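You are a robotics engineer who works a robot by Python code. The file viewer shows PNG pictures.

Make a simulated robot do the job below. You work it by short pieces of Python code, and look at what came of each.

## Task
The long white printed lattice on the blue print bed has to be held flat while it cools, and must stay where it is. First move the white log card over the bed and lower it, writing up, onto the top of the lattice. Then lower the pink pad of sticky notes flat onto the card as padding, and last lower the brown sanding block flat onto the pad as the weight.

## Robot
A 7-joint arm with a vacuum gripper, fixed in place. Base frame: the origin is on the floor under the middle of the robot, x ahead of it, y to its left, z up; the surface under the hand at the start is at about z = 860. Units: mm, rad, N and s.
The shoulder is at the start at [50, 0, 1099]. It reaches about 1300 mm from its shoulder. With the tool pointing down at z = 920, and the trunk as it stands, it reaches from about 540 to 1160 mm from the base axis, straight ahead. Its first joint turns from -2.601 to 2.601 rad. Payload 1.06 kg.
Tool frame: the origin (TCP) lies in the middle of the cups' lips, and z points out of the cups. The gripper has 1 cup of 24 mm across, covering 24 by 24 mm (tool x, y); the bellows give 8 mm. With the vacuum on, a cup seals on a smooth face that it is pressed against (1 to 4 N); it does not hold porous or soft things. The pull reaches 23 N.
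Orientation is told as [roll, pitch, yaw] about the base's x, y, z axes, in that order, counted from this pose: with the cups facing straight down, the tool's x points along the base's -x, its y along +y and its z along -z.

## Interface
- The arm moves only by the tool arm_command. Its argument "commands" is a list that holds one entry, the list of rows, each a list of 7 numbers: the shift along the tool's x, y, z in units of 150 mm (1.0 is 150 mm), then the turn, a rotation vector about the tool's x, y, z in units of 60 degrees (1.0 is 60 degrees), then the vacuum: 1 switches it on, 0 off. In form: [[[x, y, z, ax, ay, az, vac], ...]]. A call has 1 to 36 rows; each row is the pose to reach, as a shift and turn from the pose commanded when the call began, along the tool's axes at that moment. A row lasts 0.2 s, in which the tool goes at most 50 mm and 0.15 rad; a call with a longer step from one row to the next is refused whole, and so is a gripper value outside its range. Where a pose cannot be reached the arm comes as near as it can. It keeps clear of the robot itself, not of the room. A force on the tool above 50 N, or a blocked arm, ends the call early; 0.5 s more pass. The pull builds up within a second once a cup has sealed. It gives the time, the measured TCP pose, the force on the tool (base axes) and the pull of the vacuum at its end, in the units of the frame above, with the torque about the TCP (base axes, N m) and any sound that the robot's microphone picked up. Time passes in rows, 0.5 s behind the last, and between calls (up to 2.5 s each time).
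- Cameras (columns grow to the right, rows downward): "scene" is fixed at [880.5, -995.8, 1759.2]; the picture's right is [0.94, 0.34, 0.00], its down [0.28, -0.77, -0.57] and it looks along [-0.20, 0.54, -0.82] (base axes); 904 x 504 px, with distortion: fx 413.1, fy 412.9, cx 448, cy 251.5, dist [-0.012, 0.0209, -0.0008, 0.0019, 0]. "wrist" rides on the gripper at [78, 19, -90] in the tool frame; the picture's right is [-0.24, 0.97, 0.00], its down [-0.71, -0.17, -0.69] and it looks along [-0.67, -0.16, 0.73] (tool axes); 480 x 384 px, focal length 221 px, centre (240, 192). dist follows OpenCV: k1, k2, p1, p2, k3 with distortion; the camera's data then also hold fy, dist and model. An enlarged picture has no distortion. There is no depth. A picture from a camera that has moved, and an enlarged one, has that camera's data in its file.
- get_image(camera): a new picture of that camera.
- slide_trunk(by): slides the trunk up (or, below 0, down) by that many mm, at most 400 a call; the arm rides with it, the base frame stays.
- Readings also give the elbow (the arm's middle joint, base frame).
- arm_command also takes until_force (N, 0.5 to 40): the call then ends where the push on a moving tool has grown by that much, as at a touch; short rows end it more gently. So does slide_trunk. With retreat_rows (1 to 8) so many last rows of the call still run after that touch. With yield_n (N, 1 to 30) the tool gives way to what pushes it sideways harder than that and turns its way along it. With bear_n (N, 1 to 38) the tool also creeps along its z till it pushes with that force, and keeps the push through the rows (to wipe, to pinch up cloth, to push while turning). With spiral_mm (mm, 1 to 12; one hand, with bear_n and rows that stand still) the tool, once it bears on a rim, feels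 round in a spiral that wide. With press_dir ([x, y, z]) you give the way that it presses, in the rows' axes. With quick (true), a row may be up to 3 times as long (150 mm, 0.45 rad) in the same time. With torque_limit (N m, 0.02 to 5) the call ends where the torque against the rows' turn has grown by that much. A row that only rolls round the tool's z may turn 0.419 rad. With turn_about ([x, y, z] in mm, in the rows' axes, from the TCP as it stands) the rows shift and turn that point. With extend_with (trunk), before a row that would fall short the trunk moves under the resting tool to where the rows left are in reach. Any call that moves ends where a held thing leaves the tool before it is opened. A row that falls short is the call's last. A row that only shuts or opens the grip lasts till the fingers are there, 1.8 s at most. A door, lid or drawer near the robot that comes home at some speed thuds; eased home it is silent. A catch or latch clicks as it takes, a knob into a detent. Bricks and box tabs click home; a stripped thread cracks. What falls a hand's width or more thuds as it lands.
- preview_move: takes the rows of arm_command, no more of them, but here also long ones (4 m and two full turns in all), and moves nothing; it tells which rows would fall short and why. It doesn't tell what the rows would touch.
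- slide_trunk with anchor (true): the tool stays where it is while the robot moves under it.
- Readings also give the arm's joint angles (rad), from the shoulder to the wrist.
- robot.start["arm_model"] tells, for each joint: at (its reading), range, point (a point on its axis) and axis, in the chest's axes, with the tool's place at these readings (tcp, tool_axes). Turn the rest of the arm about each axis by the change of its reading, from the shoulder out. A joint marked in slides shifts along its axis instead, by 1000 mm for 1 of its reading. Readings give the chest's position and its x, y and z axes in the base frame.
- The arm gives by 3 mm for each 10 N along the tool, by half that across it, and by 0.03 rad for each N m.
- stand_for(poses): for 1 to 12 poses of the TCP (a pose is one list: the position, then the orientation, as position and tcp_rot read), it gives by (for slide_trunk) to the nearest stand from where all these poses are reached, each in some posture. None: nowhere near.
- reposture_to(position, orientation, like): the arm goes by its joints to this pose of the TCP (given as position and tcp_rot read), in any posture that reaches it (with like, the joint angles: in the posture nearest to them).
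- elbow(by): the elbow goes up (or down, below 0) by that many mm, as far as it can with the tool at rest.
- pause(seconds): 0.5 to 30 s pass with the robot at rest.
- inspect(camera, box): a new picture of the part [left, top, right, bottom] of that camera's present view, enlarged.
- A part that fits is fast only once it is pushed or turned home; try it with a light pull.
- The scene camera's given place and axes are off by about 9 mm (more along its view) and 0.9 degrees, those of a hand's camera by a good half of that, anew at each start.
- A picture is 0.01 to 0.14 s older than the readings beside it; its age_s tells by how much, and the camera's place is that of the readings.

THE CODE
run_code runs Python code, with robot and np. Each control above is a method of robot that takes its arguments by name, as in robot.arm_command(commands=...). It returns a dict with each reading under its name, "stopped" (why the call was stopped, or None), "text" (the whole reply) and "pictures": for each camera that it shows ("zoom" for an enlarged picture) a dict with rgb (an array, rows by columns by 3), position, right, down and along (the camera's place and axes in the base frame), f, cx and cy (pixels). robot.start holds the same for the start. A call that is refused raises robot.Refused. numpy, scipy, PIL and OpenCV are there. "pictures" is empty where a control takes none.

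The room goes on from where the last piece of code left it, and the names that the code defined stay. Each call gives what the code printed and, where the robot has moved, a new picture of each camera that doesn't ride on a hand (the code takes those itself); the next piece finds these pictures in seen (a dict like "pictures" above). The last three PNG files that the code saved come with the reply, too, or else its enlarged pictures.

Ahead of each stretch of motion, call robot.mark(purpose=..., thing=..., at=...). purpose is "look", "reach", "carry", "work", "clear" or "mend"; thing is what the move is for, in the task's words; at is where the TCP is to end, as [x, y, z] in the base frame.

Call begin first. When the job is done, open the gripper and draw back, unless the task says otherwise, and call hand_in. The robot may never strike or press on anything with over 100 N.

Request:
begin()

```text
The code runs in /workdir/runs/start0.
t: 0.0
position: [674.7, 68.6, 1146.5]
tcp_rot: [0.0, 0.0, 0.001]
ft_force: [-0.1, 0.0, -0.7]
moment: [-0.03, 0.01, -0.03]
pull: 0.0
joint angles: [-0.11, 1.934, 0.096, 0.096, 0.0, -1.934, 0.11]
elbow: [583.9, 58.7, 1303.2]
trunk travel left (down, up): [-594.0, 116.0]
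chest position: [0.8, 0.5, 1098.6]
chest axes: [[1.0, 0.0, 0.0], [0.0, 1.0, -0.0001], [0.0, 0.0001, 1.0]]
at 0 s; pictures: scene
```

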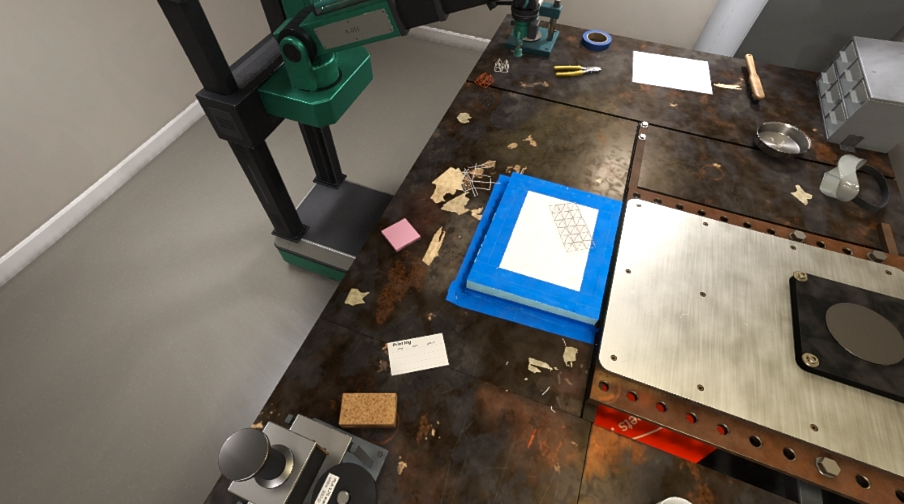

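```python
import numpy as np, cv2
from PIL import Image
print(robot.start.keys())
print(robot.start['arm_model'])
def save(p,name):
    Image.fromarray(p['rgb']).save(name)
def info(p):
    return {k:(v if k!='rgb' else v.shape) for k,v in p.items()}
S0=robot.start['pictures']['scene']; print(info(S0))
r=robot.get_image(camera='wrist'); W0=r['pictures']['wrist']; print(info(W0)); save(W0,'w0.png')
r=robot.inspect(camera='scene',box=[500,170,640,290]); Zl=r['pictures']['zoom']; print(info(Zl)); save(Zl,'zl.png')
r=robot.inspect(camera='scene',box=[320,310,470,440]); Zc=r['pictures']['zoom']; print(info(Zc)); save(Zc,'zc.png')
```

```text
dict_keys(['stopped', 'text', 't', 'position', 'tcp_rot', 'ft_force', 'moment', 'pull', 'joint angles', 'elbow', 'trunk travel left (down, up)', 'chest position', 'chest axes', 'pictures', 'arm_model'])
{'at': [-0.10961, 1.93382, 0.09617, 0.09617, 0.0, -1.93382, 0.10961], 'range': [[-2.56563, 2.56563], [0.66323, 2.40855], [0.0, 0.31416], [0.0, 0.31416], [-2.86234, 2.86234], [-2.00713, 2.00713], [-3.00197, 3.00197]], 'point': [[50.0, -0.1, -129.9], [50.0, -0.1, 0.1], [473.9, 46.6, 162.0], [581.8, 58.5, 203.3], [581.8, 58.5, 203.3], [674.7, 68.7, 238.8], [674.7, 68.7, 173.8]], 'axis': [[0.0, 0.0001, -1.0], [0.1094, -0.994, -0.0001], [0.9292, 0.1023, 0.3551], [0.9292, 0.1023, 0.3551], [0.9292, 0.1023, 0.3551], [0.1094, -0.994, 0.0], [0.0, 0.0, -1.0]], 'slides': [False, False, True, True, False, False, False], 'tcp': [674.7, 68.7, 45.8], 'tool_axes': [[-1.0, 0.0, 0.0], [0.0, 1.0, 0.0], [0.0, 0.0, -1.0]]}
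{'position': array([ 880.5, -995.8, 1759.2]), 'right': array([0.939 , 0.3439, 0.    ]), 'down': array([ 0.2823, -0.7708, -0.5711]), 'along': array([-0.1964,  0.5363, -0.8209]), 'f': 413.1, 'cx': 448.0, 'cy': 251.5, 'fy': 412.9, 'dist': array([-0.012 ,  0.0209, -0.0008,  0.0019,  0.    ]), 'model': 'radial', 'age_s': 0.045, 'rgb': (504, 904, 3)}
{'position': array([ 596.1,   87.7, 1233.9]), 'right': array([ 2.340e-01,  9.722e-01, -6.000e-04]), 'down': array([ 0.7078, -0.1699,  0.6858]), 'along': array([ 0.6666, -0.1609, -0.7278]), 'f': 221.4, 'cx': 240.0, 'cy': 192.0, 'age_s': 0.051, 'rgb': (384, 480, 3)}
{'position': array([ 880.5, -995.8, 1759.2]), 'right': array([0.939 , 0.3439, 0.    ]), 'down': array([ 0.2823, -0.7708, -0.5711]), 'along': array([-0.1964,  0.5363, -0.8209]), 'f': 1742.9, 'cx': -62.3, 'cy': 343.6, 'age_s': 0.045, 'rgb': (506, 904, 3)}
{'position': array([ 880.5, -995.8, 1759.2]), 'right': array([0.939 , 0.3439, 0.    ]), 'down': array([ 0.2823, -0.7708, -0.5711]), 'along': array([-0.1964,  0.5363, -0.8209]), 'f': 1599.3, 'cx': 658.6, 'cy': -226.7, 'age_s': 0.045, 'rgb': (506, 904, 3)}
at 0 s; pictures: w0.png, zl.png, zc.png
```

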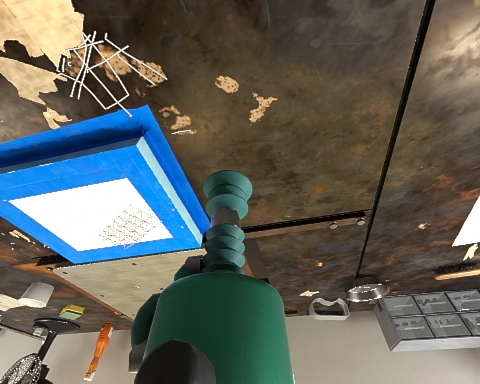

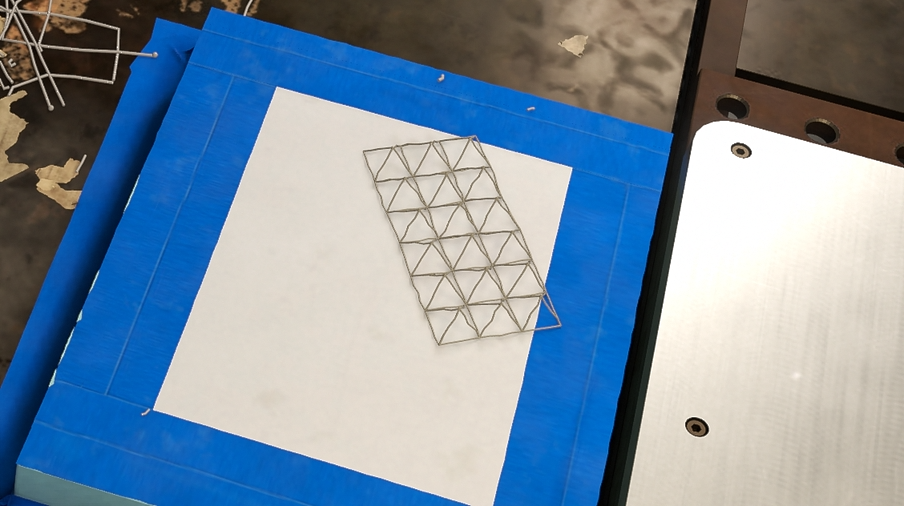

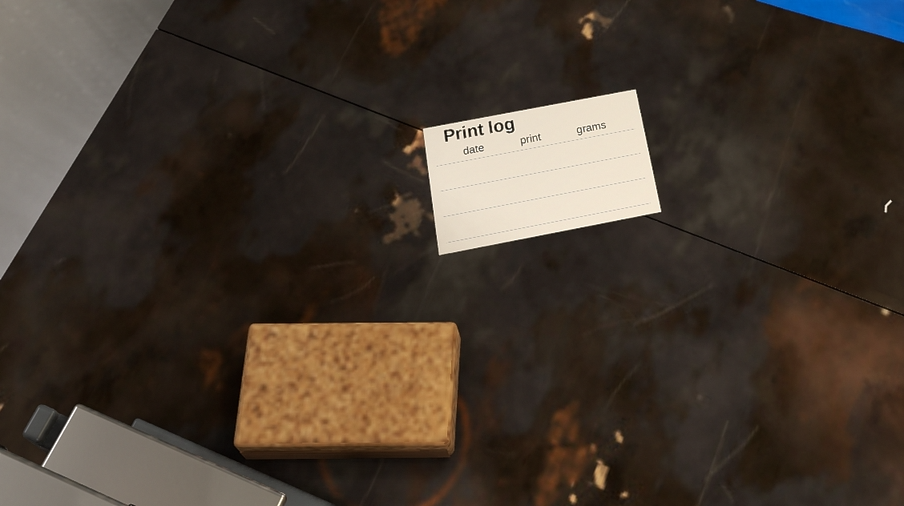

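```python
r=robot.inspect(camera='scene',box=[535,192,611,260]); Zl2=r['pictures']['zoom']; print(info(Zl2)); save(Zl2,'zl2.png')
r=robot.inspect(camera='wrist',box=[85,185,175,257]); Zw=r['pictures']['zoom']; print(info(Zw)); save(Zw,'zw.png')
r=robot.inspect(camera='scene',box=[365,205,440,265]); Zp=r['pictures']['zoom']; print(info(Zp)); save(Zp,'zp.png')
```

```text
{'position': array([ 880.5, -995.8, 1759.2]), 'right': array([0.939 , 0.3439, 0.    ]), 'down': array([ 0.2823, -0.7708, -0.5711]), 'along': array([-0.1964,  0.5363, -0.8209]), 'f': 3073.0, 'cx': -476.9, 'cy': 442.4, 'age_s': 0.045, 'rgb': (506, 904, 3)}
{'position': array([ 596.1,   87.7, 1233.9]), 'right': array([ 2.340e-01,  9.722e-01, -6.000e-04]), 'down': array([ 0.7078, -0.1699,  0.6858]), 'along': array([ 0.6666, -0.1609, -0.7278]), 'f': 1180.6, 'cx': 826.7, 'cy': 37.3, 'age_s': 0.051, 'rgb': (384, 480, 3)}
{'position': array([ 880.5, -995.8, 1759.2]), 'right': array([0.939 , 0.3439, 0.    ]), 'down': array([ 0.2823, -0.7708, -0.5711]), 'along': array([-0.1964,  0.5363, -0.8209]), 'f': 3483.5, 'cx': 836.4, 'cy': 392.3, 'age_s': 0.045, 'rgb': (506, 904, 3)}
at 0 s; pictures: zl2.png, zw.png, zp.png
```

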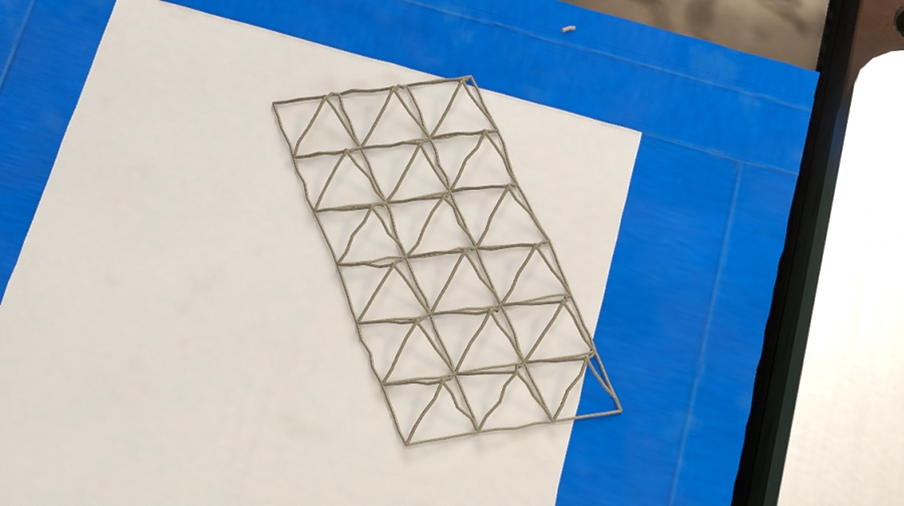

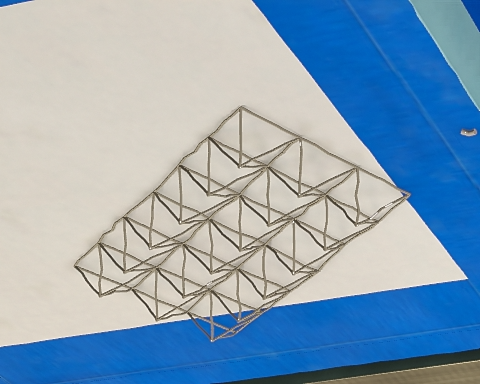

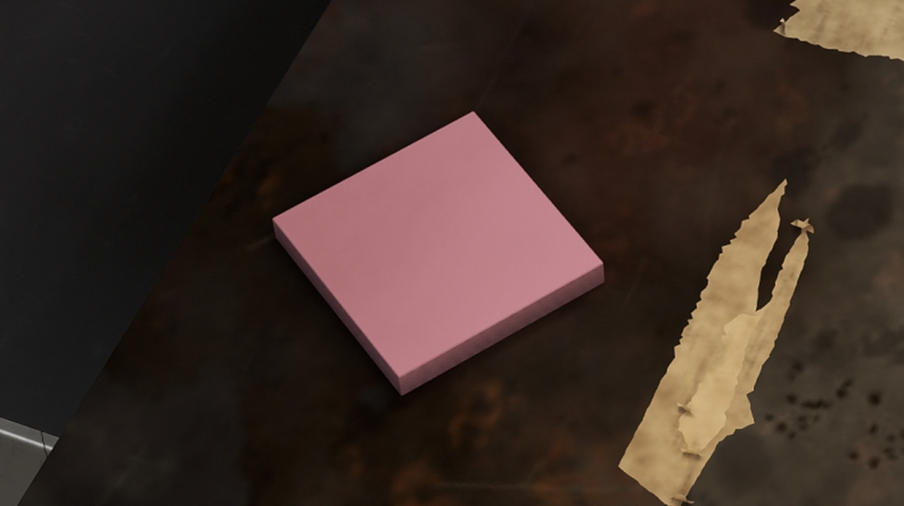

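```python
def ray(p,u,v):
    if 'dist' in p:
        K=np.array([[p['f'],0,p['cx']],[0,p['fy'],p['cy']],[0,0,1]])
        x,y=cv2.undistortPoints(np.array([[[u,v]]],float),K,np.array(p['dist'],float))[0,0]
    else:
        x=(u-p['cx'])/p['f']; y=(v-p['cy'])/p['f']
    d=p['along']+x*p['right']+y*p['down']
    return np.array(p['position'],float), d/np.linalg.norm(d)
def onz(p,u,v,z):
    o,d=ray(p,u,v); return o+d*(z-o[2])/d[2]
def tri(obs):
    A=np.zeros((3,3));b=np.zeros(3);R=[]
    for p,u,v in obs:
        o,d=ray(p,u,v);M=np.eye(3)-np.outer(d,d);A+=M;b+=M@o;R.append((o,M))
    X=np.linalg.solve(A,b)
    return X,[round(float(np.linalg.norm(M@(X-o))),1) for o,M in R]
def proj(p,X):
    d=np.array(X,float)-p['position'];z=d@p['along']
    return np.array([p['cx']+p['f']*(d@p['right'])/z,p['cy']+p['f']*(d@p['down'])/z])
np.set_printoptions(precision=1,suppress=True)
lat_s=[(273,103),(471,77),(621,411),(406,444)]
lat_w=[(241,107),(410,195),(213,341),(76,265)]
for a,b in zip(lat_s,lat_w): print('lat',tri([(Zl2,*a),(Zw,*b)]))
print('paper corner',tri([(Zl2,642,132),(Zw,468,279)]))
print('crumb',tri([(Zl2,569,29),(Zw,469,132)]))
print('apex',tri([(Zl2,327,96),(Zw,241,166)]),tri([(Zl2,395,88),(Zw,300,194)]),tri([(Zl2,464,80),(Zw,360,222)]),tri([(Zl2,444,381),(Zw,101,295)]))
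print('paper',tri([(Zl,277,87),(W0,129,178)]),tri([(Zl,153,409),(W0,8,201)]))
print('bolts',tri([(S0,644,124),(W0,360,223)]),tri([(S0,642,136),(W0,333,225)]))
card=[(423,128),(636,89),(661,211),(439,255)]
C=np.array([onz(Zc,*a,860) for a in card]);print(C,C.mean(0),np.linalg.norm(C-np.roll(C,-1,0),axis=1))
pad=[(273,219),(474,111),(604,263),(400,377)]
P=np.array([onz(Zp,*a,870) for a in pad]);print(P,P.mean(0),np.linalg.norm(P-np.roll(P,-1,0),axis=1), onz(Zp,402,395,860))
blk=[(249,323),(459,322),(453,447),(233,446)]
B=np.array([onz(Zc,*a,885) for a in blk]);print(B,B.mean(0),np.linalg.norm(B-np.roll(B,-1,0),axis=1), onz(Zc,455,458,860))
r=robot.inspect(camera='scene',box=[325,380,415,440]); Zb=r['pictures']['zoom']; save(Zb,'zb.png')
r=robot.inspect(camera='scene',box=[375,322,465,385]); Zc2=r['pictures']['zoom']; save(Zc2,'zc2.png')
r=robot.inspect(camera='scene',box=[470,0,570,80]); Zh=r['pictures']['zoom']; save(Zh,'zh.png'); print(proj(Zh,robot.start['position']))
```

```text
lat (array([ 877.3, -214.8,  915.5]), [5.8, 5.8])
lat (array([ 943.4, -176.7,  914.4]), [5.0, 5.0])
lat (array([1015.6, -315.2,  922. ]), [5.7, 5.7])
lat (array([ 951.9, -347. ,  915.6]), [4.7, 4.7])
paper corner (array([1006.6, -180.5,  913.2]), [4.4, 4.4])
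crumb (array([ 955.9, -144.7,  898.7]), [27.6, 27.6])
apex (array([ 894.6, -219.5,  930.9]), [5.9, 5.9]) (array([ 916.7, -207. ,  930.1]), [5.9, 5.9]) (array([ 939.8, -193.5,  928.9]), [5.4, 5.4]) (array([ 957.3, -329.8,  931.3]), [5.0, 5.0])
paper (array([ 812.1, -176.7,  913.3]), [5.8, 5.8]) (array([ 805.5, -448.5,  917.6]), [5.6, 5.6])
bolts (array([1099.9,  281.4,  878.6]), [1.4, 1.4]) (array([1098.5,  217.2,  876.4]), [3.5, 3.5])
[[ 622.3 -697.2  860. ]
 [ 732.2 -630.5  860. ]
 [ 772.2 -695.9  860. ]
 [ 662.9 -763.1  860. ]] [ 697.4 -696.7  860. ] [128.6  76.7 128.3  77.5]
[[ 474.  -413.4  870. ]
 [ 516.8 -349.9  870. ]
 [ 580.8 -393.2  870. ]
 [ 537.9 -456.2  870. ]] [ 527.4 -403.2  870. ] [76.6 77.2 76.2 77. ] [ 537.5 -456.3  860. ]
[[ 588.4 -838.3  885. ]
 [ 694.2 -799.   885. ]
 [ 717.3 -857.9  885. ]
 [ 610.7 -896.5  885. ]] [ 652.6 -847.9  885. ] [112.8  63.3 113.4  62.3] [ 715.9 -858.6  860. ]
[403.5 351.2]
at 0 s; pictures: zb.png, zc2.png, zh.png
```

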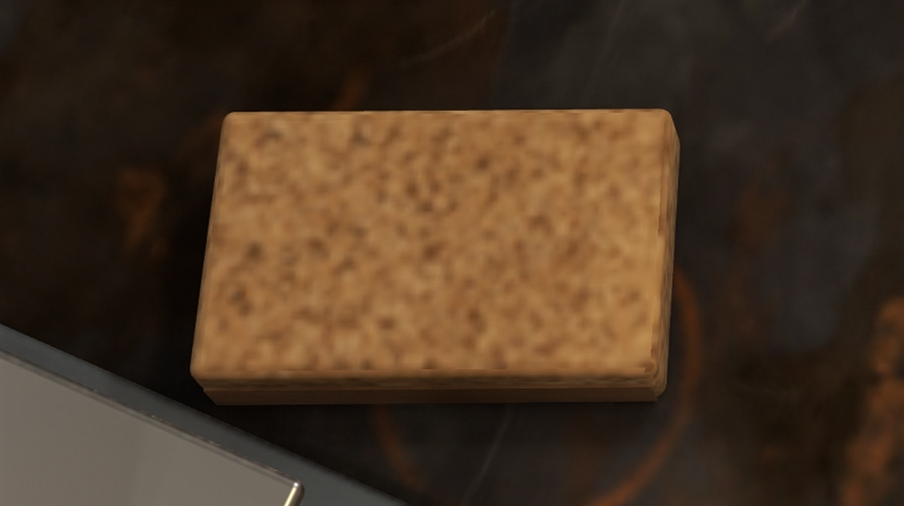

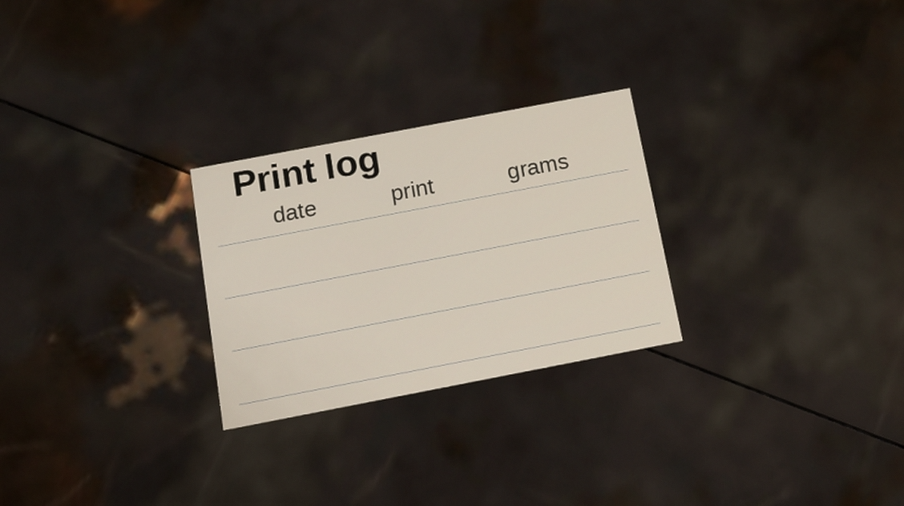

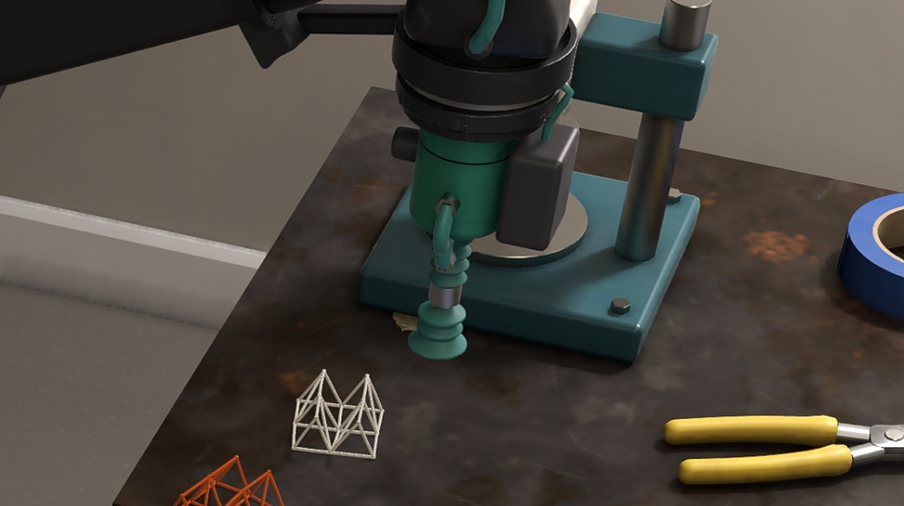

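```python
def zoom(cam,box,name=None):
    p=robot.inspect(camera=cam,box=[int(b) for b in box])['pictures']['zoom']
    if name: save(p,name)
    return p
Zcup=zoom('wrist',[188,155,268,219])
Zw_a=zoom('wrist',[0,170,80,234]); Zw_b=zoom('wrist',[100,125,180,189]); Zw_c=zoom('wrist',[310,195,390,259]); Zw_d=zoom('wrist',[400,195,480,259]); Zw_e=zoom('wrist',[205,65,285,129]); Zw_f=zoom('wrist',[45,215,125,279])
def mont(ps,n,name):
    rows=[np.hstack([p['rgb'] for p in ps[i:i+n]]) for i in range(0,len(ps),n)]
    Image.fromarray(np.vstack(rows)).save(name)
save(Zcup,'zcup.png'); print(proj(Zcup,robot.start['position']),info(Zcup))
mont([Zw_a,Zw_b,Zw_f,Zw_c],2,'m1.png'); mont([Zw_d,Zw_e],2,'m2.png')
print(robot.start['position'],robot.start['tcp_rot'])
print(robot.get_image(camera='wrist')['text'])
```

```text
[310.6 210.2] {'position': array([ 596.1,   87.7, 1233.9]), 'right': array([ 0.2,  1. , -0. ]), 'down': array([ 0.7, -0.2,  0.7]), 'along': array([ 0.7, -0.2, -0.7]), 'f': 1328.2, 'cx': 312.0, 'cy': 222.0, 'age_s': 0.051, 'rgb': (384, 480, 3)}
[674.7, 68.6, 1146.5] [0.0, 0.0, 0.001]
taken
at 0 s; pictures: zcup.png, m1.png, m2.png
```

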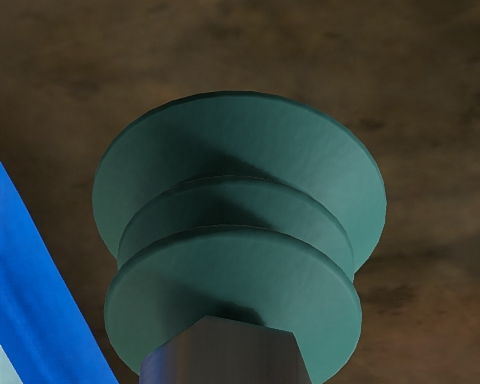

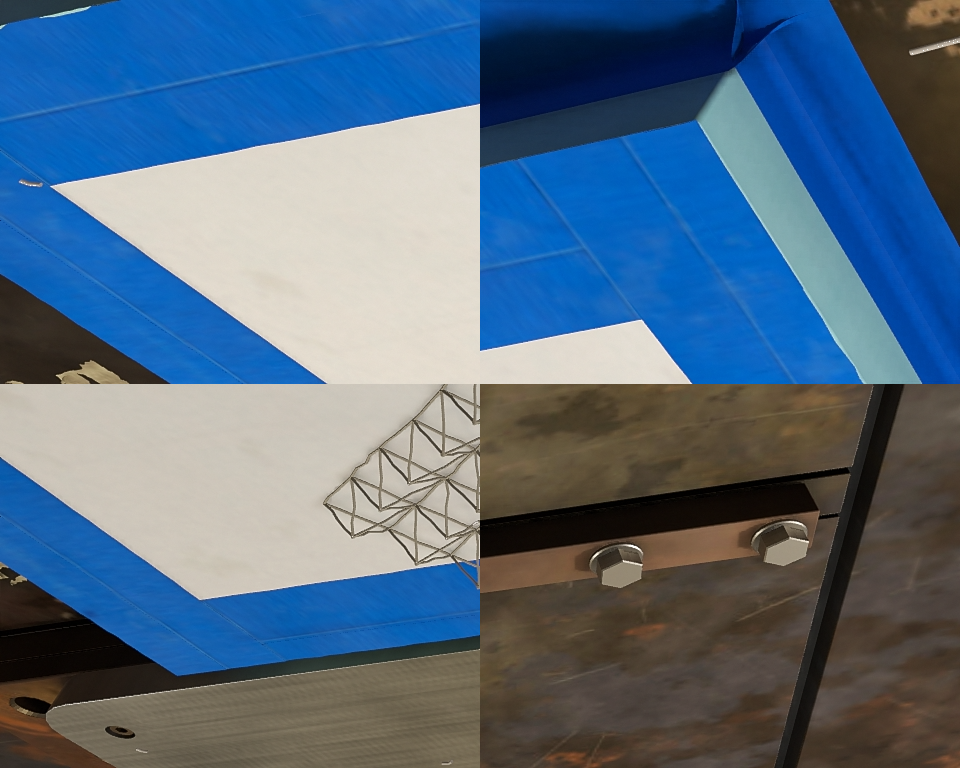

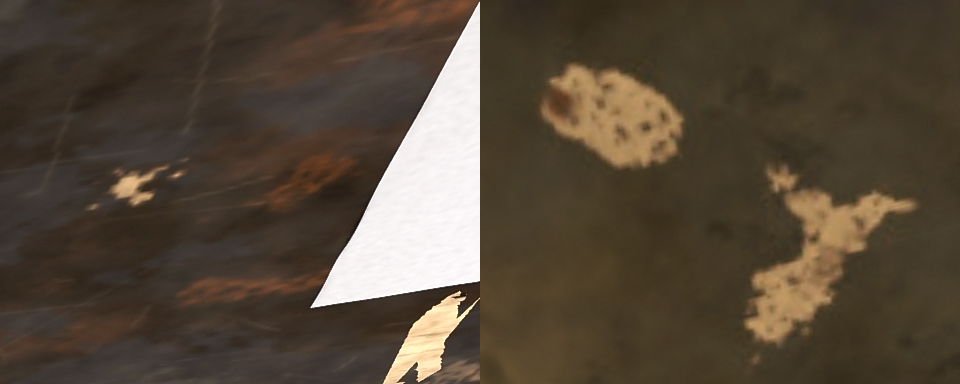

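```python
Zs_a=zoom('scene',[485,185,625,300],'a.png'); Zs_b=zoom('scene',[600,65,740,145],'b.png'); Zs_c=zoom('scene',[480,125,580,185],'c.png')
```

```text
at 0 s; pictures: a.png, b.png, c.png
```

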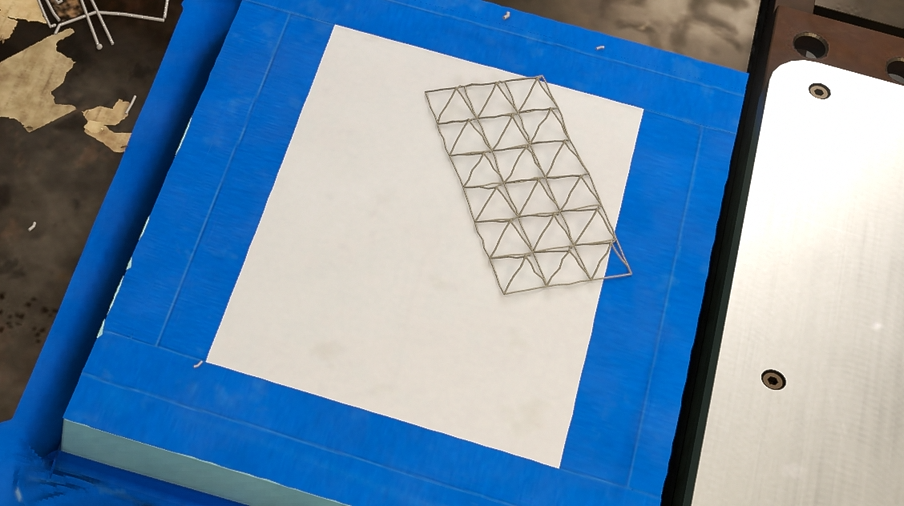

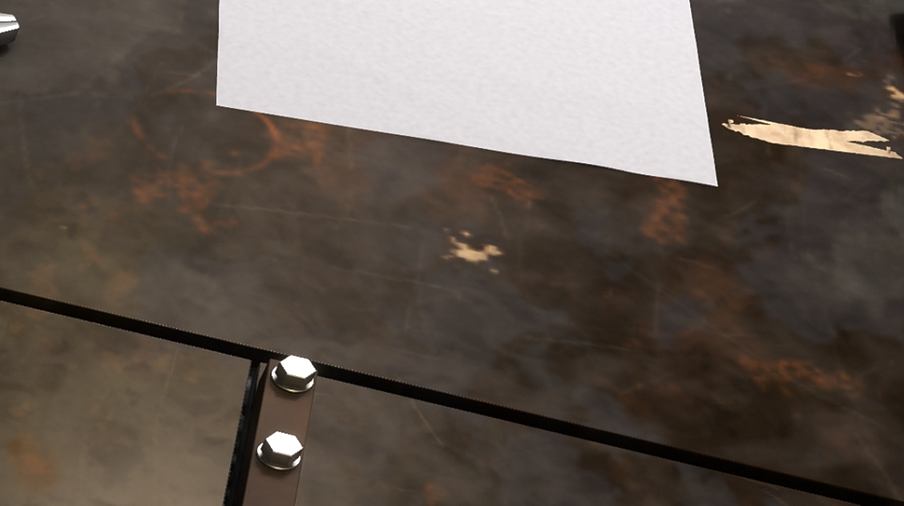

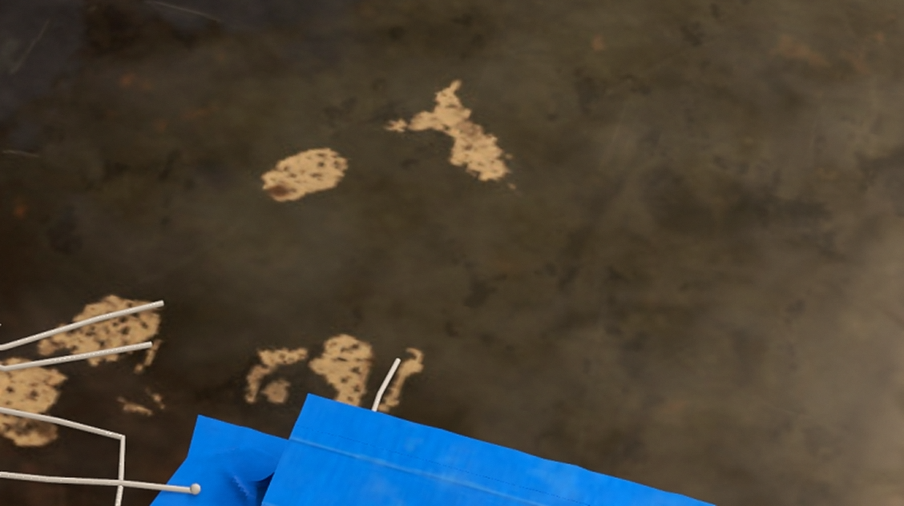

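```python
from scipy.spatial.transform import Rotation as Rot
from scipy.optimize import least_squares
def is_scene(p): return abs(p['position'][2]-1759.2)<0.5
def corr(p,par):
    q=dict(p); a=par[:6] if is_scene(p) else par[6:12]
    M=np.array([p['right'],p['down'],p['along']]).T
    U,_,Vt=np.linalg.svd(M); M=U@Vt
    q['position']=p['position']+M@a[:3]
    M2=M@Rot.from_rotvec(np.radians(a[3:])).as_matrix()
    q['right'],q['down'],q['along']=M2.T
    return q
PT={} # name: (plane, [(pic,u,v)])
for i,(a,b) in enumerate(zip(lat_s,lat_w)): PT['lat%d'%i]=[None,[(Zl2,*a),(Zw,*b)]]
PT['lat2']=[None,[(Zl2,588,358),(Zw,213,341)]] # apex
PT['ap0']=[None,[(Zl2,327,96),(Zw,241,166)]];PT['ap1']=[None,[(Zl2,464,80),(Zw,360,222)]];PT['ap3']=[None,[(Zl2,444,381),(Zw,101,295)]]
PT['pp0']=['bed',[(Zs_a,335,25),(Zw_b,641-480,320)]]
PT['pp1']=['bed',[(Zl2,642,132),(Zw,468,279)]]
PT['pp2']=['bed',[(Zs_a,559,467),(Zw_f,200,600-384)]]
PT['pp3']=['bed',[(Zs_a,206,362),(Zw_a,51,186)]]
PT['bolt0']=[None,[(Zs_b,296,366),(Zw_c,786-480,551-384)]]
PT['bolt1']=[None,[(Zs_b,282,443),(Zw_c,621-480,574-384)]]
PT['sheet']=[None,[(Zs_b,717,186),(Zw_d,311,307)]]
PT['st0']=['table',[(Zs_b,473,254),(Zw_d,131,187)]]
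PT['st1']=['table',[(Zs_c,398,126),(Zw_e,781-480,179)]]
PT['st2']=['table',[(Zs_c,512,186),(Zw_e,755-480,359)]]
PT['st3']=['table',[(Zs_c,459,81),(Zw_e,916-480,205)]]
def tcp_from_wrist(p):
    return None
KN=[(Zh,438,343,np.array([674.7,68.6,1145.5]),3.0),(Zcup,239,203,np.array([674.7,68.6,1145.5]),12.0)]
EXTRA=[]
def BA(verbose=True):
    names=list(PT); planes={'table':860.,'bed':912.}
    for n in names:
        if PT[n][0] and PT[n][0] not in planes: planes[PT[n][0]]=tri(PT[n][1])[0][2]
    pn=list(planes)
    x0=np.r_[np.zeros(12),[planes[k] for k in pn],np.concatenate([tri(PT[n][1])[0] for n in names])]
    k0=12+len(pn)
    def res(x,det=False):
        par=x[:12];r=list(par/np.array([5,5,9,.55,.55,.55,3,3,5,.35,.35,.35]))
        r.append((x[12]-860)/4); cache={}; D={}
        def cc(p):
            if id(p) not in cache: cache[id(p)]=corr(p,par)
            return cache[id(p)]
        for i,n in enumerate(names):
            X=x[k0+3*i:k0+3*i+3]; D[n]=[]
            for p,u,v in PT[n][1]:
                s=1.5 if is_scene(p) else max(0.8,p['f']*0.0025)
                e=(proj(cc(p),X)-[u,v]); r+=list(e/s); D[n].append(e.round(1).tolist())
            if PT[n][0]: r.append((X[2]-x[12+pn.index(PT[n][0])])/0.3)
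        for j,(p,u,v,X,s) in enumerate(KN):
            e=proj(cc(p),X)-[u,v]; r+=list(e/s); D['kn%d'%j]=e
        for k,z,s in EXTRA: r.append((x[12+pn.index(k)]-z)/s)
        return D if det else np.array(r)
    so=least_squares(res,x0,loss='soft_l1',f_scale=2); x=so.x
    XX={n:x[k0+3*i:k0+3*i+3] for i,n in enumerate(names)}
    if verbose:
        print('par',x[:12].round(2).tolist(),'planes',dict(zip(pn,x[12:k0].round(1))),'cost',so.cost)
        D=res(x,True)
        for n in D: print(n,XX.get(n,''),D[n])
    return x[:12],XX,dict(zip(pn,x[12:k0]))
par,XX,PL=BA()
def quad(p,pts,z):
    Q=np.array([onz(corr(p,par),*a,z) for a in pts]); e=np.roll(Q,-1,0)-Q
    print('c',Q.mean(0),'len',np.linalg.norm(e,axis=1),'ang',np.degrees(np.arctan2(e[:,1],e[:,0]))); return Q
card2=[(190,169),(630,88),(682,341),(223,430)]
blk2=[(224,112),(672,108),(657,378),(190,378)]
C=quad(Zc2,card2,PL['table']);P=quad(Zp,pad,PL['table']+10);B=quad(Zb,blk2,PL['table']+25);L=quad(Zl2,lat_s,PL['bed']+1)
```

```text
par [-3.98, 2.18, 3.91, -0.14, -0.0, -1.05, 5.24, -0.08, 5.56, 0.07, 0.17, -0.04] planes {'table': np.float64(859.9), 'bed': np.float64(910.3)} cost 4.848777386002971
lat0 [ 875.5 -209.2  910.9] [[0.1, -0.0], [-0.2, -0.3]]
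lat1 [ 940.3 -170.1  910.8] [[0.2, -0.1], [-0.6, -0.9]]
lat2 [1000.  -295.8  926.5] [[0.1, -0.0], [-0.4, -0.5]]
lat3 [ 951.5 -340.6  910.5] [[0.0, -0.0], [-0.1, -0.2]]
ap0 [ 892.7 -213.5  926.5] [[-0.2, 0.0], [0.4, 0.6]]
ap1 [ 937.  -186.7  925.2] [[-0.1, 0.0], [0.2, 0.3]]
ap3 [ 956.7 -323.   926.4] [[-0.1, 0.0], [0.5, 0.7]]
pp0 [ 809.9 -175.   910.3] [[-0.1, -0.0], [0.1, 0.1]]
pp1 [1003.1 -173.2  910.3] [[0.1, -0.1], [-0.6, 0.0]]
pp2 [1001.9 -441.3  910.4] [[-0.2, 0.2], [0.8, 0.0]]
pp3 [ 807.5 -446.2  910.3] [[-0.3, 0.0], [0.5, 0.6]]
bolt0 [1087.2  283.   884.9] [[-0.0, 0.1], [0.2, 0.2]]
bolt1 [1086.9  217.7  884.9] [[0.0, -0.0], [-0.1, -0.1]]
sheet [1302.5  575.5  859.7] [[-0.0, 0.1], [0.1, 0.2]]
st0 [1175.6  457.3  859.9] [[-0.0, -0.5], [-0.9, 0.5]]
st1 [734.3  85.9 860. ] [[0.0, 0.1], [0.2, -0.3]]
st2 [783.6  68.8 860. ] [[0.1, 0.2], [0.3, -0.5]]
st3 [749.6 120.5 859.9] [[0.2, -0.1], [-0.6, -0.4]]
kn0  [-0.6  1. ]
kn1  [6.7 1.2]
c [ 699.9 -701.3  859.9] len [127.7  76.3 127.4  76.3] ang [  32.4  -57.7 -147.6  122.5]
c [ 527.  -413.1  869.9] len [76.1 76.2 75.8 75.9] ang [  57.2  -33.  -123.1  147.2]
c [ 657.2 -852.5  884.9] len [110.3  62.8 110.3  61.8] ang [  21.7  -68.1 -158.9  111.9]
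c [ 945.9 -255.7  911.3] len [ 75.5 151.2  76.4 152. ] ang [  31.   -59.7 -148.4  120. ]
at 0 s; pictures: none, as the robot has not moved
```

```python
R0=np.diag([-1.,1,-1])
def Rof(rpy): return Rot.from_euler('xyz',rpy).as_matrix()@R0
cur={'p':np.array(robot.start['position'],float),'yaw':0.0}
def rows_for(poses,vac):
    R=Rof([0,0,cur['yaw']]); out=[]
    for i,(p,y) in enumerate(poses):
        d=R.T@(np.array(p)-cur['p'])/150
        rv=np.array([0,0,-(y-cur['yaw'])])/np.radians(60)
        out.append([float(v) for v in (*d,*rv,vac[i] if hasattr(vac,'__len__') else vac)])
    return out
def bez(ctrl,n=400):
    t=np.linspace(0,1,n)[:,None]; pts=[np.array(c,float)[None]*np.ones_like(t) for c in ctrl]
    while len(pts)>1: pts=[a*(1-t)+b*t for a,b in zip(pts[:-1],pts[1:])]
    return pts[0]
def plan(ctrl,yaw,step=44,rstep=0.13,ya=0.0,yb=1.0,nmin=3):
    c=bez([cur['p']]+list(ctrl)); s=np.r_[0,np.cumsum(np.linalg.norm(np.diff(c,axis=0),axis=1))]
    for n in range(nmin,37):
        t=(np.arange(n)+.5)/n; v=np.minimum(1,np.minimum(t,1-t)/0.28); v=np.sin(v*np.pi/2)**1.5; f=np.cumsum(v)/v.sum()
        ps=np.array([np.interp(f*s[-1],s,c[:,k]) for k in range(3)]).T
        g=np.clip(((np.arange(n)+1)/n-ya)/(yb-ya),0,1); g=g*g*(3-2*g); ys=cur['yaw']+(yaw-cur['yaw'])*g
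        if np.linalg.norm(np.diff(np.vstack([cur['p'],ps]),axis=0),axis=1).max()<=step and np.abs(np.diff(np.r_[cur['yaw'],ys])).max()<=rstep: break
    return list(zip(ps,ys))
def run(poses,vac,**kw):
    r=robot.arm_command(commands=[rows_for(poses,vac)],**kw)
    if r['stopped']: cur['p']=np.array(r['position'],float)
    else: cur['p']=np.array(poses[-1][0],float)
    cur['yaw']=float(poses[-1][1])
    print(r['text']); return r
def prev(poses,vac=0): print(robot.preview_move(commands=[rows_for(poses,vac)])['text'])
d2r=np.radians
tgt=np.array([700,-701.3,915])
path=plan([[680,-350,1130],[700,-701,1060],tgt],d2r(-45),yb=0.9)
print(len(path)); prev(path)
prev([([700,-701,855],d2r(-45)),([800,-500,1000],0),([946,-256,1000],d2r(43)),([946,-256,920],d2r(43)),([527,-413,950],d2r(20)),([527,-413,865],d2r(20)),([657,-852,980],d2r(-50)),([657,-852,875],d2r(-50))])
```

```text
26
every row is in reach
every row is in reach
at 0 s; pictures: scene
```

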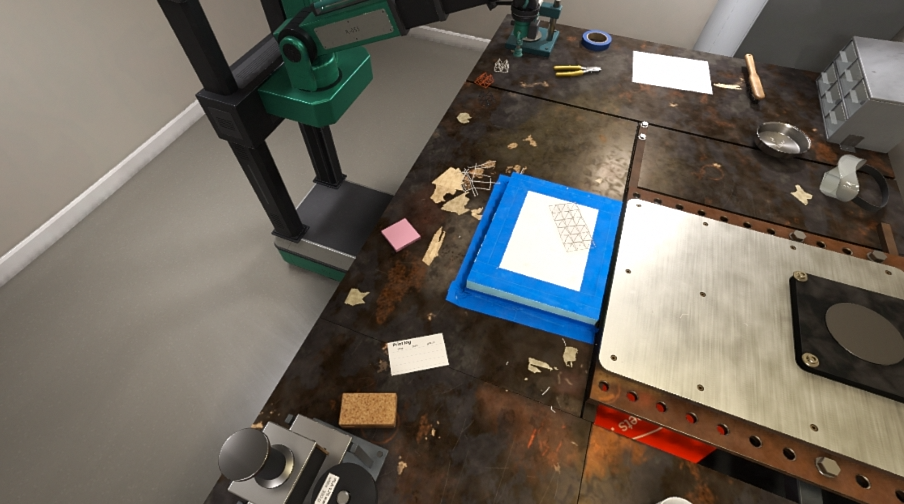

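```python
robot.mark(purpose='reach',thing='white log card',at=[700,-701,860])
r=run(path,0); r1=r
W1=robot.get_image(camera='wrist')['pictures']['wrist']; print(W1['position'])
def big(p,name,k=2): Image.fromarray(cv2.resize(p['rgb'],None,fx=k,fy=k,interpolation=cv2.INTER_CUBIC)).save(name)
big(W1,'w1.png')
print([proj(corr(W1,par),c) for c in C])
Z1=zoom('scene',[375,315,465,385],'z1.png'); print(proj(corr(Z1,par),r['position']))
```

```text
t: 5.6
position: [700.1, -701.0, 912.1]
tcp_rot: [0.003, 0.002, -0.789]
ft_force: [-1.0, -0.3, 0.0]
moment: [0.0, -0.02, -0.04]
pull: 0.0
joint angles: [0.824, 1.578, 0.237, 0.237, 0.003, -1.58, -0.035]
elbow: [630.6, -627.7, 1106.0]
joints allow a turn about the tool's z of: [2.967, -2.967]
trunk travel left (down, up): [-594.0, 116.0]
chest position: [0.8, 0.3, 1098.6]
chest axes: [[1.0, 0.0, 0.0], [0.0, 1.0, 0.0001], [0.0, -0.0001, 1.0]]
[ 657.6 -631.  1002.3]
[array([118.7,  82.2]), array([338.8,  77.6]), array([311.7, 179.4]), array([155.5, 181.9])]
[426.9 214.6]
at 6 s; pictures: scene, w1.png, z1.png
```

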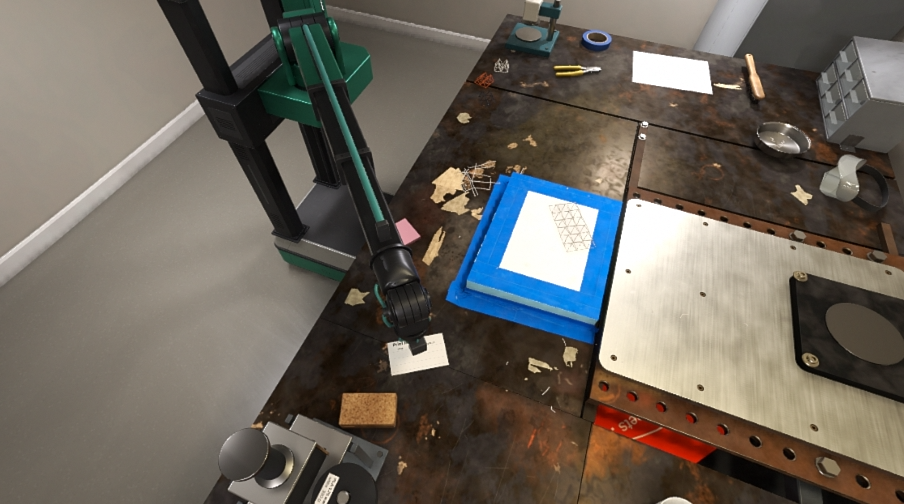

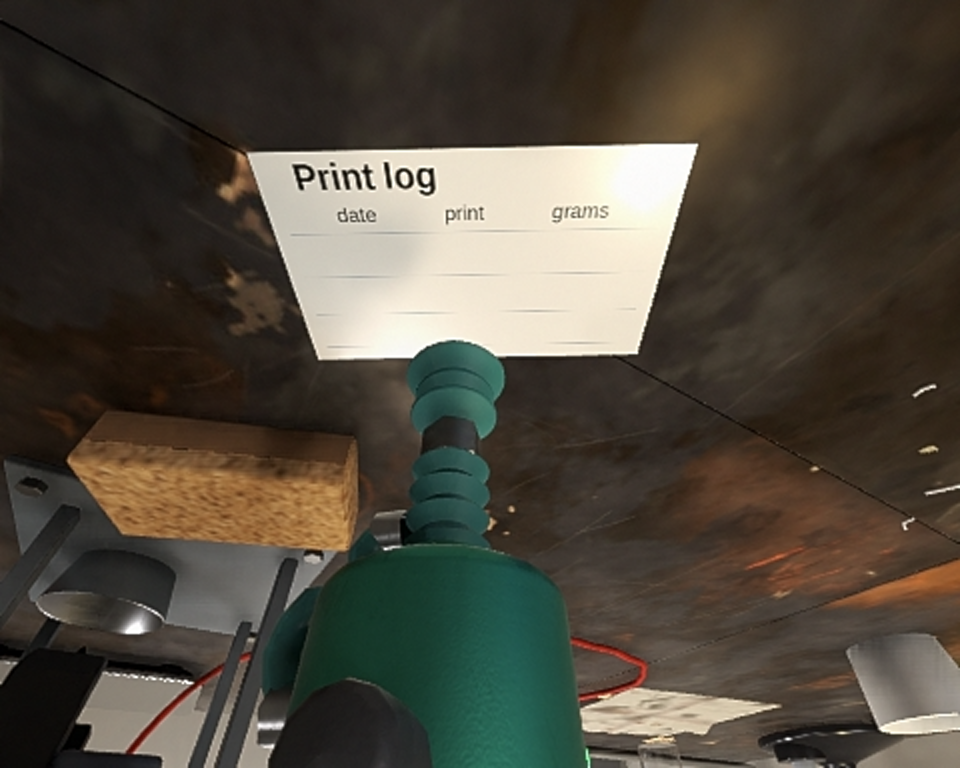

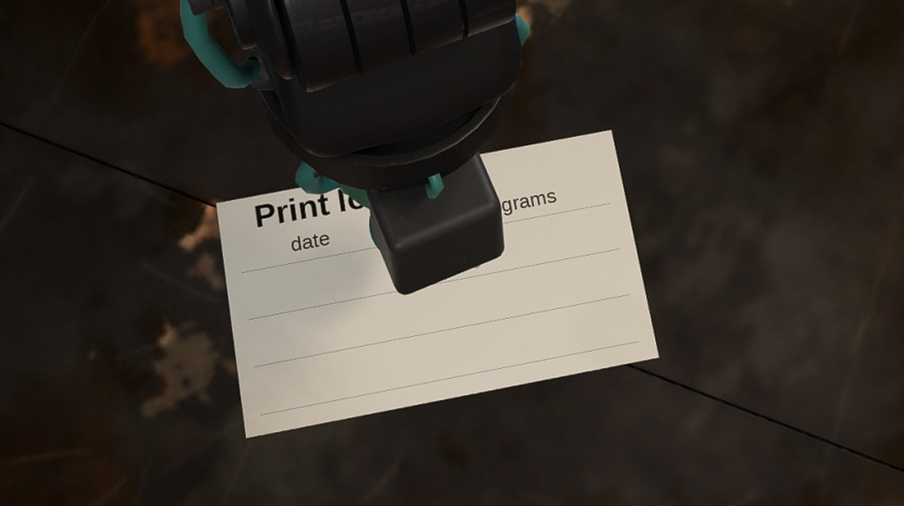

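```python
cur['p'][2]=912.4
cw=[(248,153),(697,143),(638,354),(318,360)]
for i in range(4): PT['card%d'%i]=['table',[(Zc2,*card2[i]),(W1,cw[i][0]/2,cw[i][1]/2)]]
KN=[(Zh,438,343,np.array([674.7,68.6,1144.5]),3.0),(Zcup,239,203,np.array([674.4,68.6,1144.3]),8.0)]
par,XX,PL=BA()
C=quad(Zc2,card2,PL['table']);quad(W1,np.array(cw)/2,PL['table']);P=quad(Zp,pad,PL['table']+10);B=quad(Zb,blk2,PL['table']+25);L=quad(Zl2,lat_s,PL['bed']+1)
Zwb=zoom('wrist',[20,180,190,316],'zwb.png')
```

```text
par [-0.64, 0.2, 12.65, -0.11, -0.04, -1.21, 5.13, -0.89, 6.94, 0.08, 0.31, -0.13] planes {'table': np.float64(860.4), 'bed': np.float64(910.5)} cost 6.589968824232779
lat0 [ 875.  -206.5  911.1] [[0.1, -0.0], [-0.2, -0.3]]
lat1 [ 939.2 -167.5  911. ] [[0.2, -0.1], [-0.6, -0.8]]
lat2 [ 998.9 -292.2  926.5] [[0.1, -0.0], [-0.4, -0.6]]
lat3 [ 950.8 -336.8  910.6] [[0.0, -0.0], [-0.1, -0.2]]
ap0 [ 892.1 -210.7  926.5] [[-0.2, 0.0], [0.4, 0.6]]
ap1 [ 936.  -184.   925.3] [[-0.1, 0.0], [0.2, 0.3]]
ap3 [ 955.9 -319.3  926.4] [[-0.1, 0.0], [0.5, 0.7]]
pp0 [ 809.7 -172.8  910.5] [[-0.1, 0.0], [0.2, 0.1]]
pp1 [1001.6 -170.2  910.4] [[0.1, -0.1], [-0.4, -0.1]]
pp2 [1001.1 -436.7  910.5] [[-0.2, 0.1], [0.7, 0.1]]
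pp3 [ 808.  -442.2  910.4] [[-0.3, -0.1], [0.3, 0.9]]
bolt0 [1084.1  283.3  885.5] [[-0.0, 0.1], [0.2, 0.2]]
bolt1 [1084.   218.4  885.5] [[0.0, -0.0], [-0.1, -0.1]]
sheet [1297.3  574.7  860.7] [[-0.0, 0.1], [0.2, 0.3]]
st0 [1171.7  457.3  860.4] [[0.0, -0.3], [-0.6, -0.0]]
st1 [733.9  86.5 860.5] [[-0.0, 0.1], [0.3, -0.0]]
st2 [783.   69.6 860.5] [[0.0, 0.2], [0.4, -0.4]]
st3 [749.1 120.8 860.4] [[0.1, -0.2], [-0.5, -0.2]]
card0 [ 628.2 -698.   860.4] [[0.5, -0.0], [-0.3, 0.1]]
card1 [ 734.8 -629.8  860.4] [[-0.4, -0.0], [0.2, 0.1]]
card2 [ 775.7 -693.6  860.5] [[0.4, -0.2], [-0.4, 0.0]]
card3 [ 668.9 -761.9  860.5] [[-0.3, 0.1], [0.3, -0.2]]
kn0  [-0.4  0.4]
kn1  [ 3.5 -1.4]
c [ 701.9 -695.8  860.4] len [126.8  75.8 126.5  75.8] ang [  32.6  -57.5 -147.4  122.6]
c [ 702.  -695.9  860.4] len [126.2  75.9 127.4  76.1] ang [  32.6  -57.  -147.3  122.1]
c [ 529.6 -410.3  870.4] len [75.6 75.6 75.3 75.3] ang [  57.3  -32.9 -122.9  147.4]
c [ 660.  -846.2  885.4] len [109.4  62.4 109.4  61.3] ang [  21.8  -68.  -158.7  112. ]
c [ 945.  -252.5  911.5] len [ 75.  150.3  75.9 151. ] ang [  31.2  -59.5 -148.2  120.1]
at 6 s; pictures: zwb.png
```

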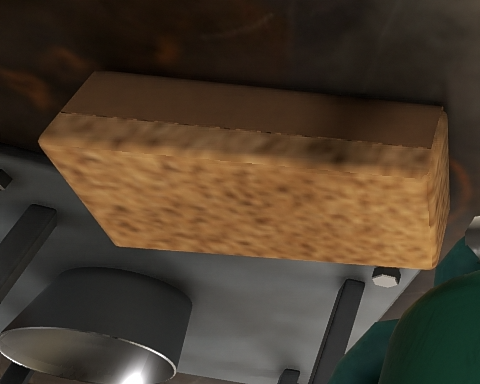

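```python
Zwd=zoom('wrist',[0,220,200,380])
robot.mark(purpose='reach',thing='white log card',at=[702,-696,858])
y=cur['yaw']
poses=[([701,-699,902],y),([702,-696.5,890],y),([702,-696,878],y),([702,-696,868],y),([702,-696,864],y)]+[([702,-696,z],y) for z in (862,860,858,856,854,852)]
r=run(poses,[0]*5+[1]*6,until_force=2.5)
r=robot.pause(seconds=0.6); print(r['text'])
W2=robot.get_image(camera='wrist')['pictures']['wrist']; print(W2['position']); big(W2,'w2.png')
```

```text
t: 8.9
position: [700.8, -696.4, 864.0]
tcp_rot: [0.02, -0.007, -0.784]
ft_force: [-1.9, -0.2, 7.6]
moment: [0.2, -0.52, 0.11]
pull: 7.9
joint angles: [0.822, 1.525, 0.237, 0.237, 0.019, -1.52, -0.038]
elbow: [631.5, -624.8, 1062.8]
joints allow a turn about the tool's z of: [2.967, -2.967]
trunk travel left (down, up): [-594.0, 116.0]
chest position: [0.2, 0.9, 1099.9]
chest axes: [[1.0, -0.0001, 0.0007], [0.0001, 1.0, -0.0004], [-0.0007, 0.0004, 1.0]]
stopped in row 9: the force on the tool changed by as much as was asked; the commanded pose now lies on the row's line, as far along as the tool got
t: 9.5
position: [700.9, -696.3, 864.1]
tcp_rot: [0.02, -0.007, -0.784]
ft_force: [-1.6, -0.3, 6.6]
mean force: [-1.74, -0.2, 7.34]
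moment: [0.17, -0.49, 0.08]
pull: 7.5
joint angles: [0.822, 1.525, 0.237, 0.237, 0.019, -1.52, -0.038]
elbow: [629.5, -623.4, 1058.1]
trunk travel left (down, up): [-594.0, 116.0]
chest position: [0.3, 0.9, 1099.8]
chest axes: [[1.0, 0.0001, 0.0007], [-0.0001, 1.0, -0.0004], [-0.0007, 0.0004, 1.0]]
[ 657.  -627.6  953.7]
at 10 s; pictures: scene, w2.png
```

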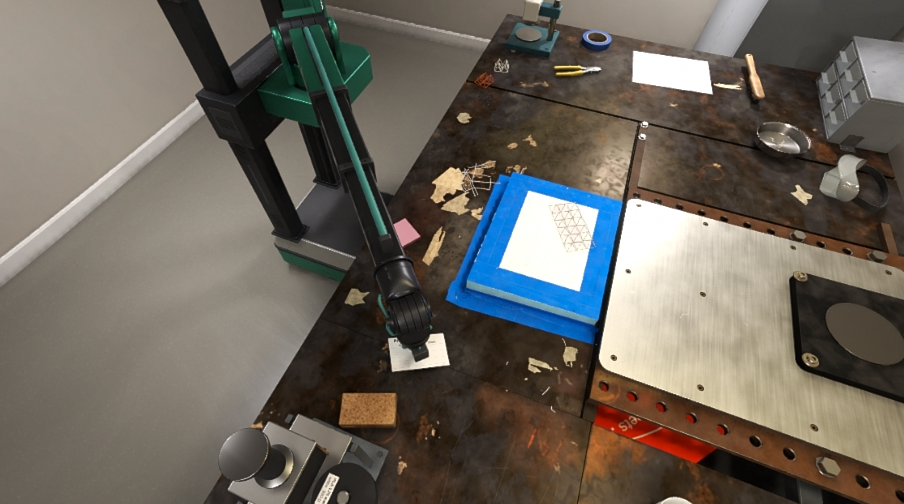

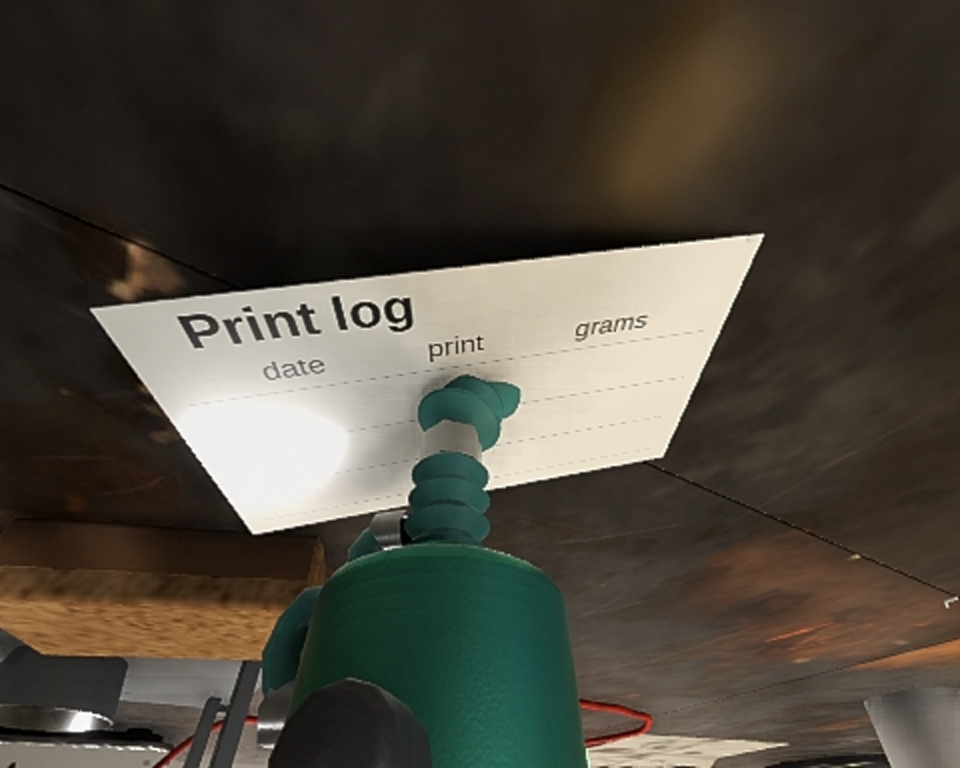

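```python
Z2=zoom('scene',[375,315,465,385],'z2.png')
Zw2=zoom('wrist',[188,165,278,237],'zw2.png')
def pnp(p,pts,Lx=127.,Ly=76.,x0=None):
    q=corr(p,par); M=np.array([[-Lx/2,Ly/2,0],[Lx/2,Ly/2,0],[Lx/2,-Ly/2,0],[-Lx/2,-Ly/2,0]])
    def f(x):
        X=Rot.from_euler('xyz',x[3:]).apply(M)+x[:3]
        return np.concatenate([proj(q,a)-b for a,b in zip(X,pts) if b is not None])
    s=least_squares(f,x0); x=s.x
    X=Rot.from_euler('xyz',x[3:]).apply(M)+x[:3]
    print('centre',x[:3],'rpy deg',np.degrees(x[3:]),'res',s.fun); print(X); return x
x=pnp(W2,list(np.array([(90,308),(764,234),(663,457),(253,534)])/2),x0=[702,-696,864,0,0,.57])
```

```text
centre [ 704.4 -696.1  872.6] rpy deg [-0.  10.9 32. ] res [-0.  -0.   0.  -0.  -0.1  0.1  0.1  0. ]
[[ 631.4 -697.   884.6]
 [ 737.1 -630.8  860.7]
 [ 777.5 -695.2  860.7]
 [ 671.7 -761.4  884.6]]
at 10 s; pictures: z2.png, zw2.png
```

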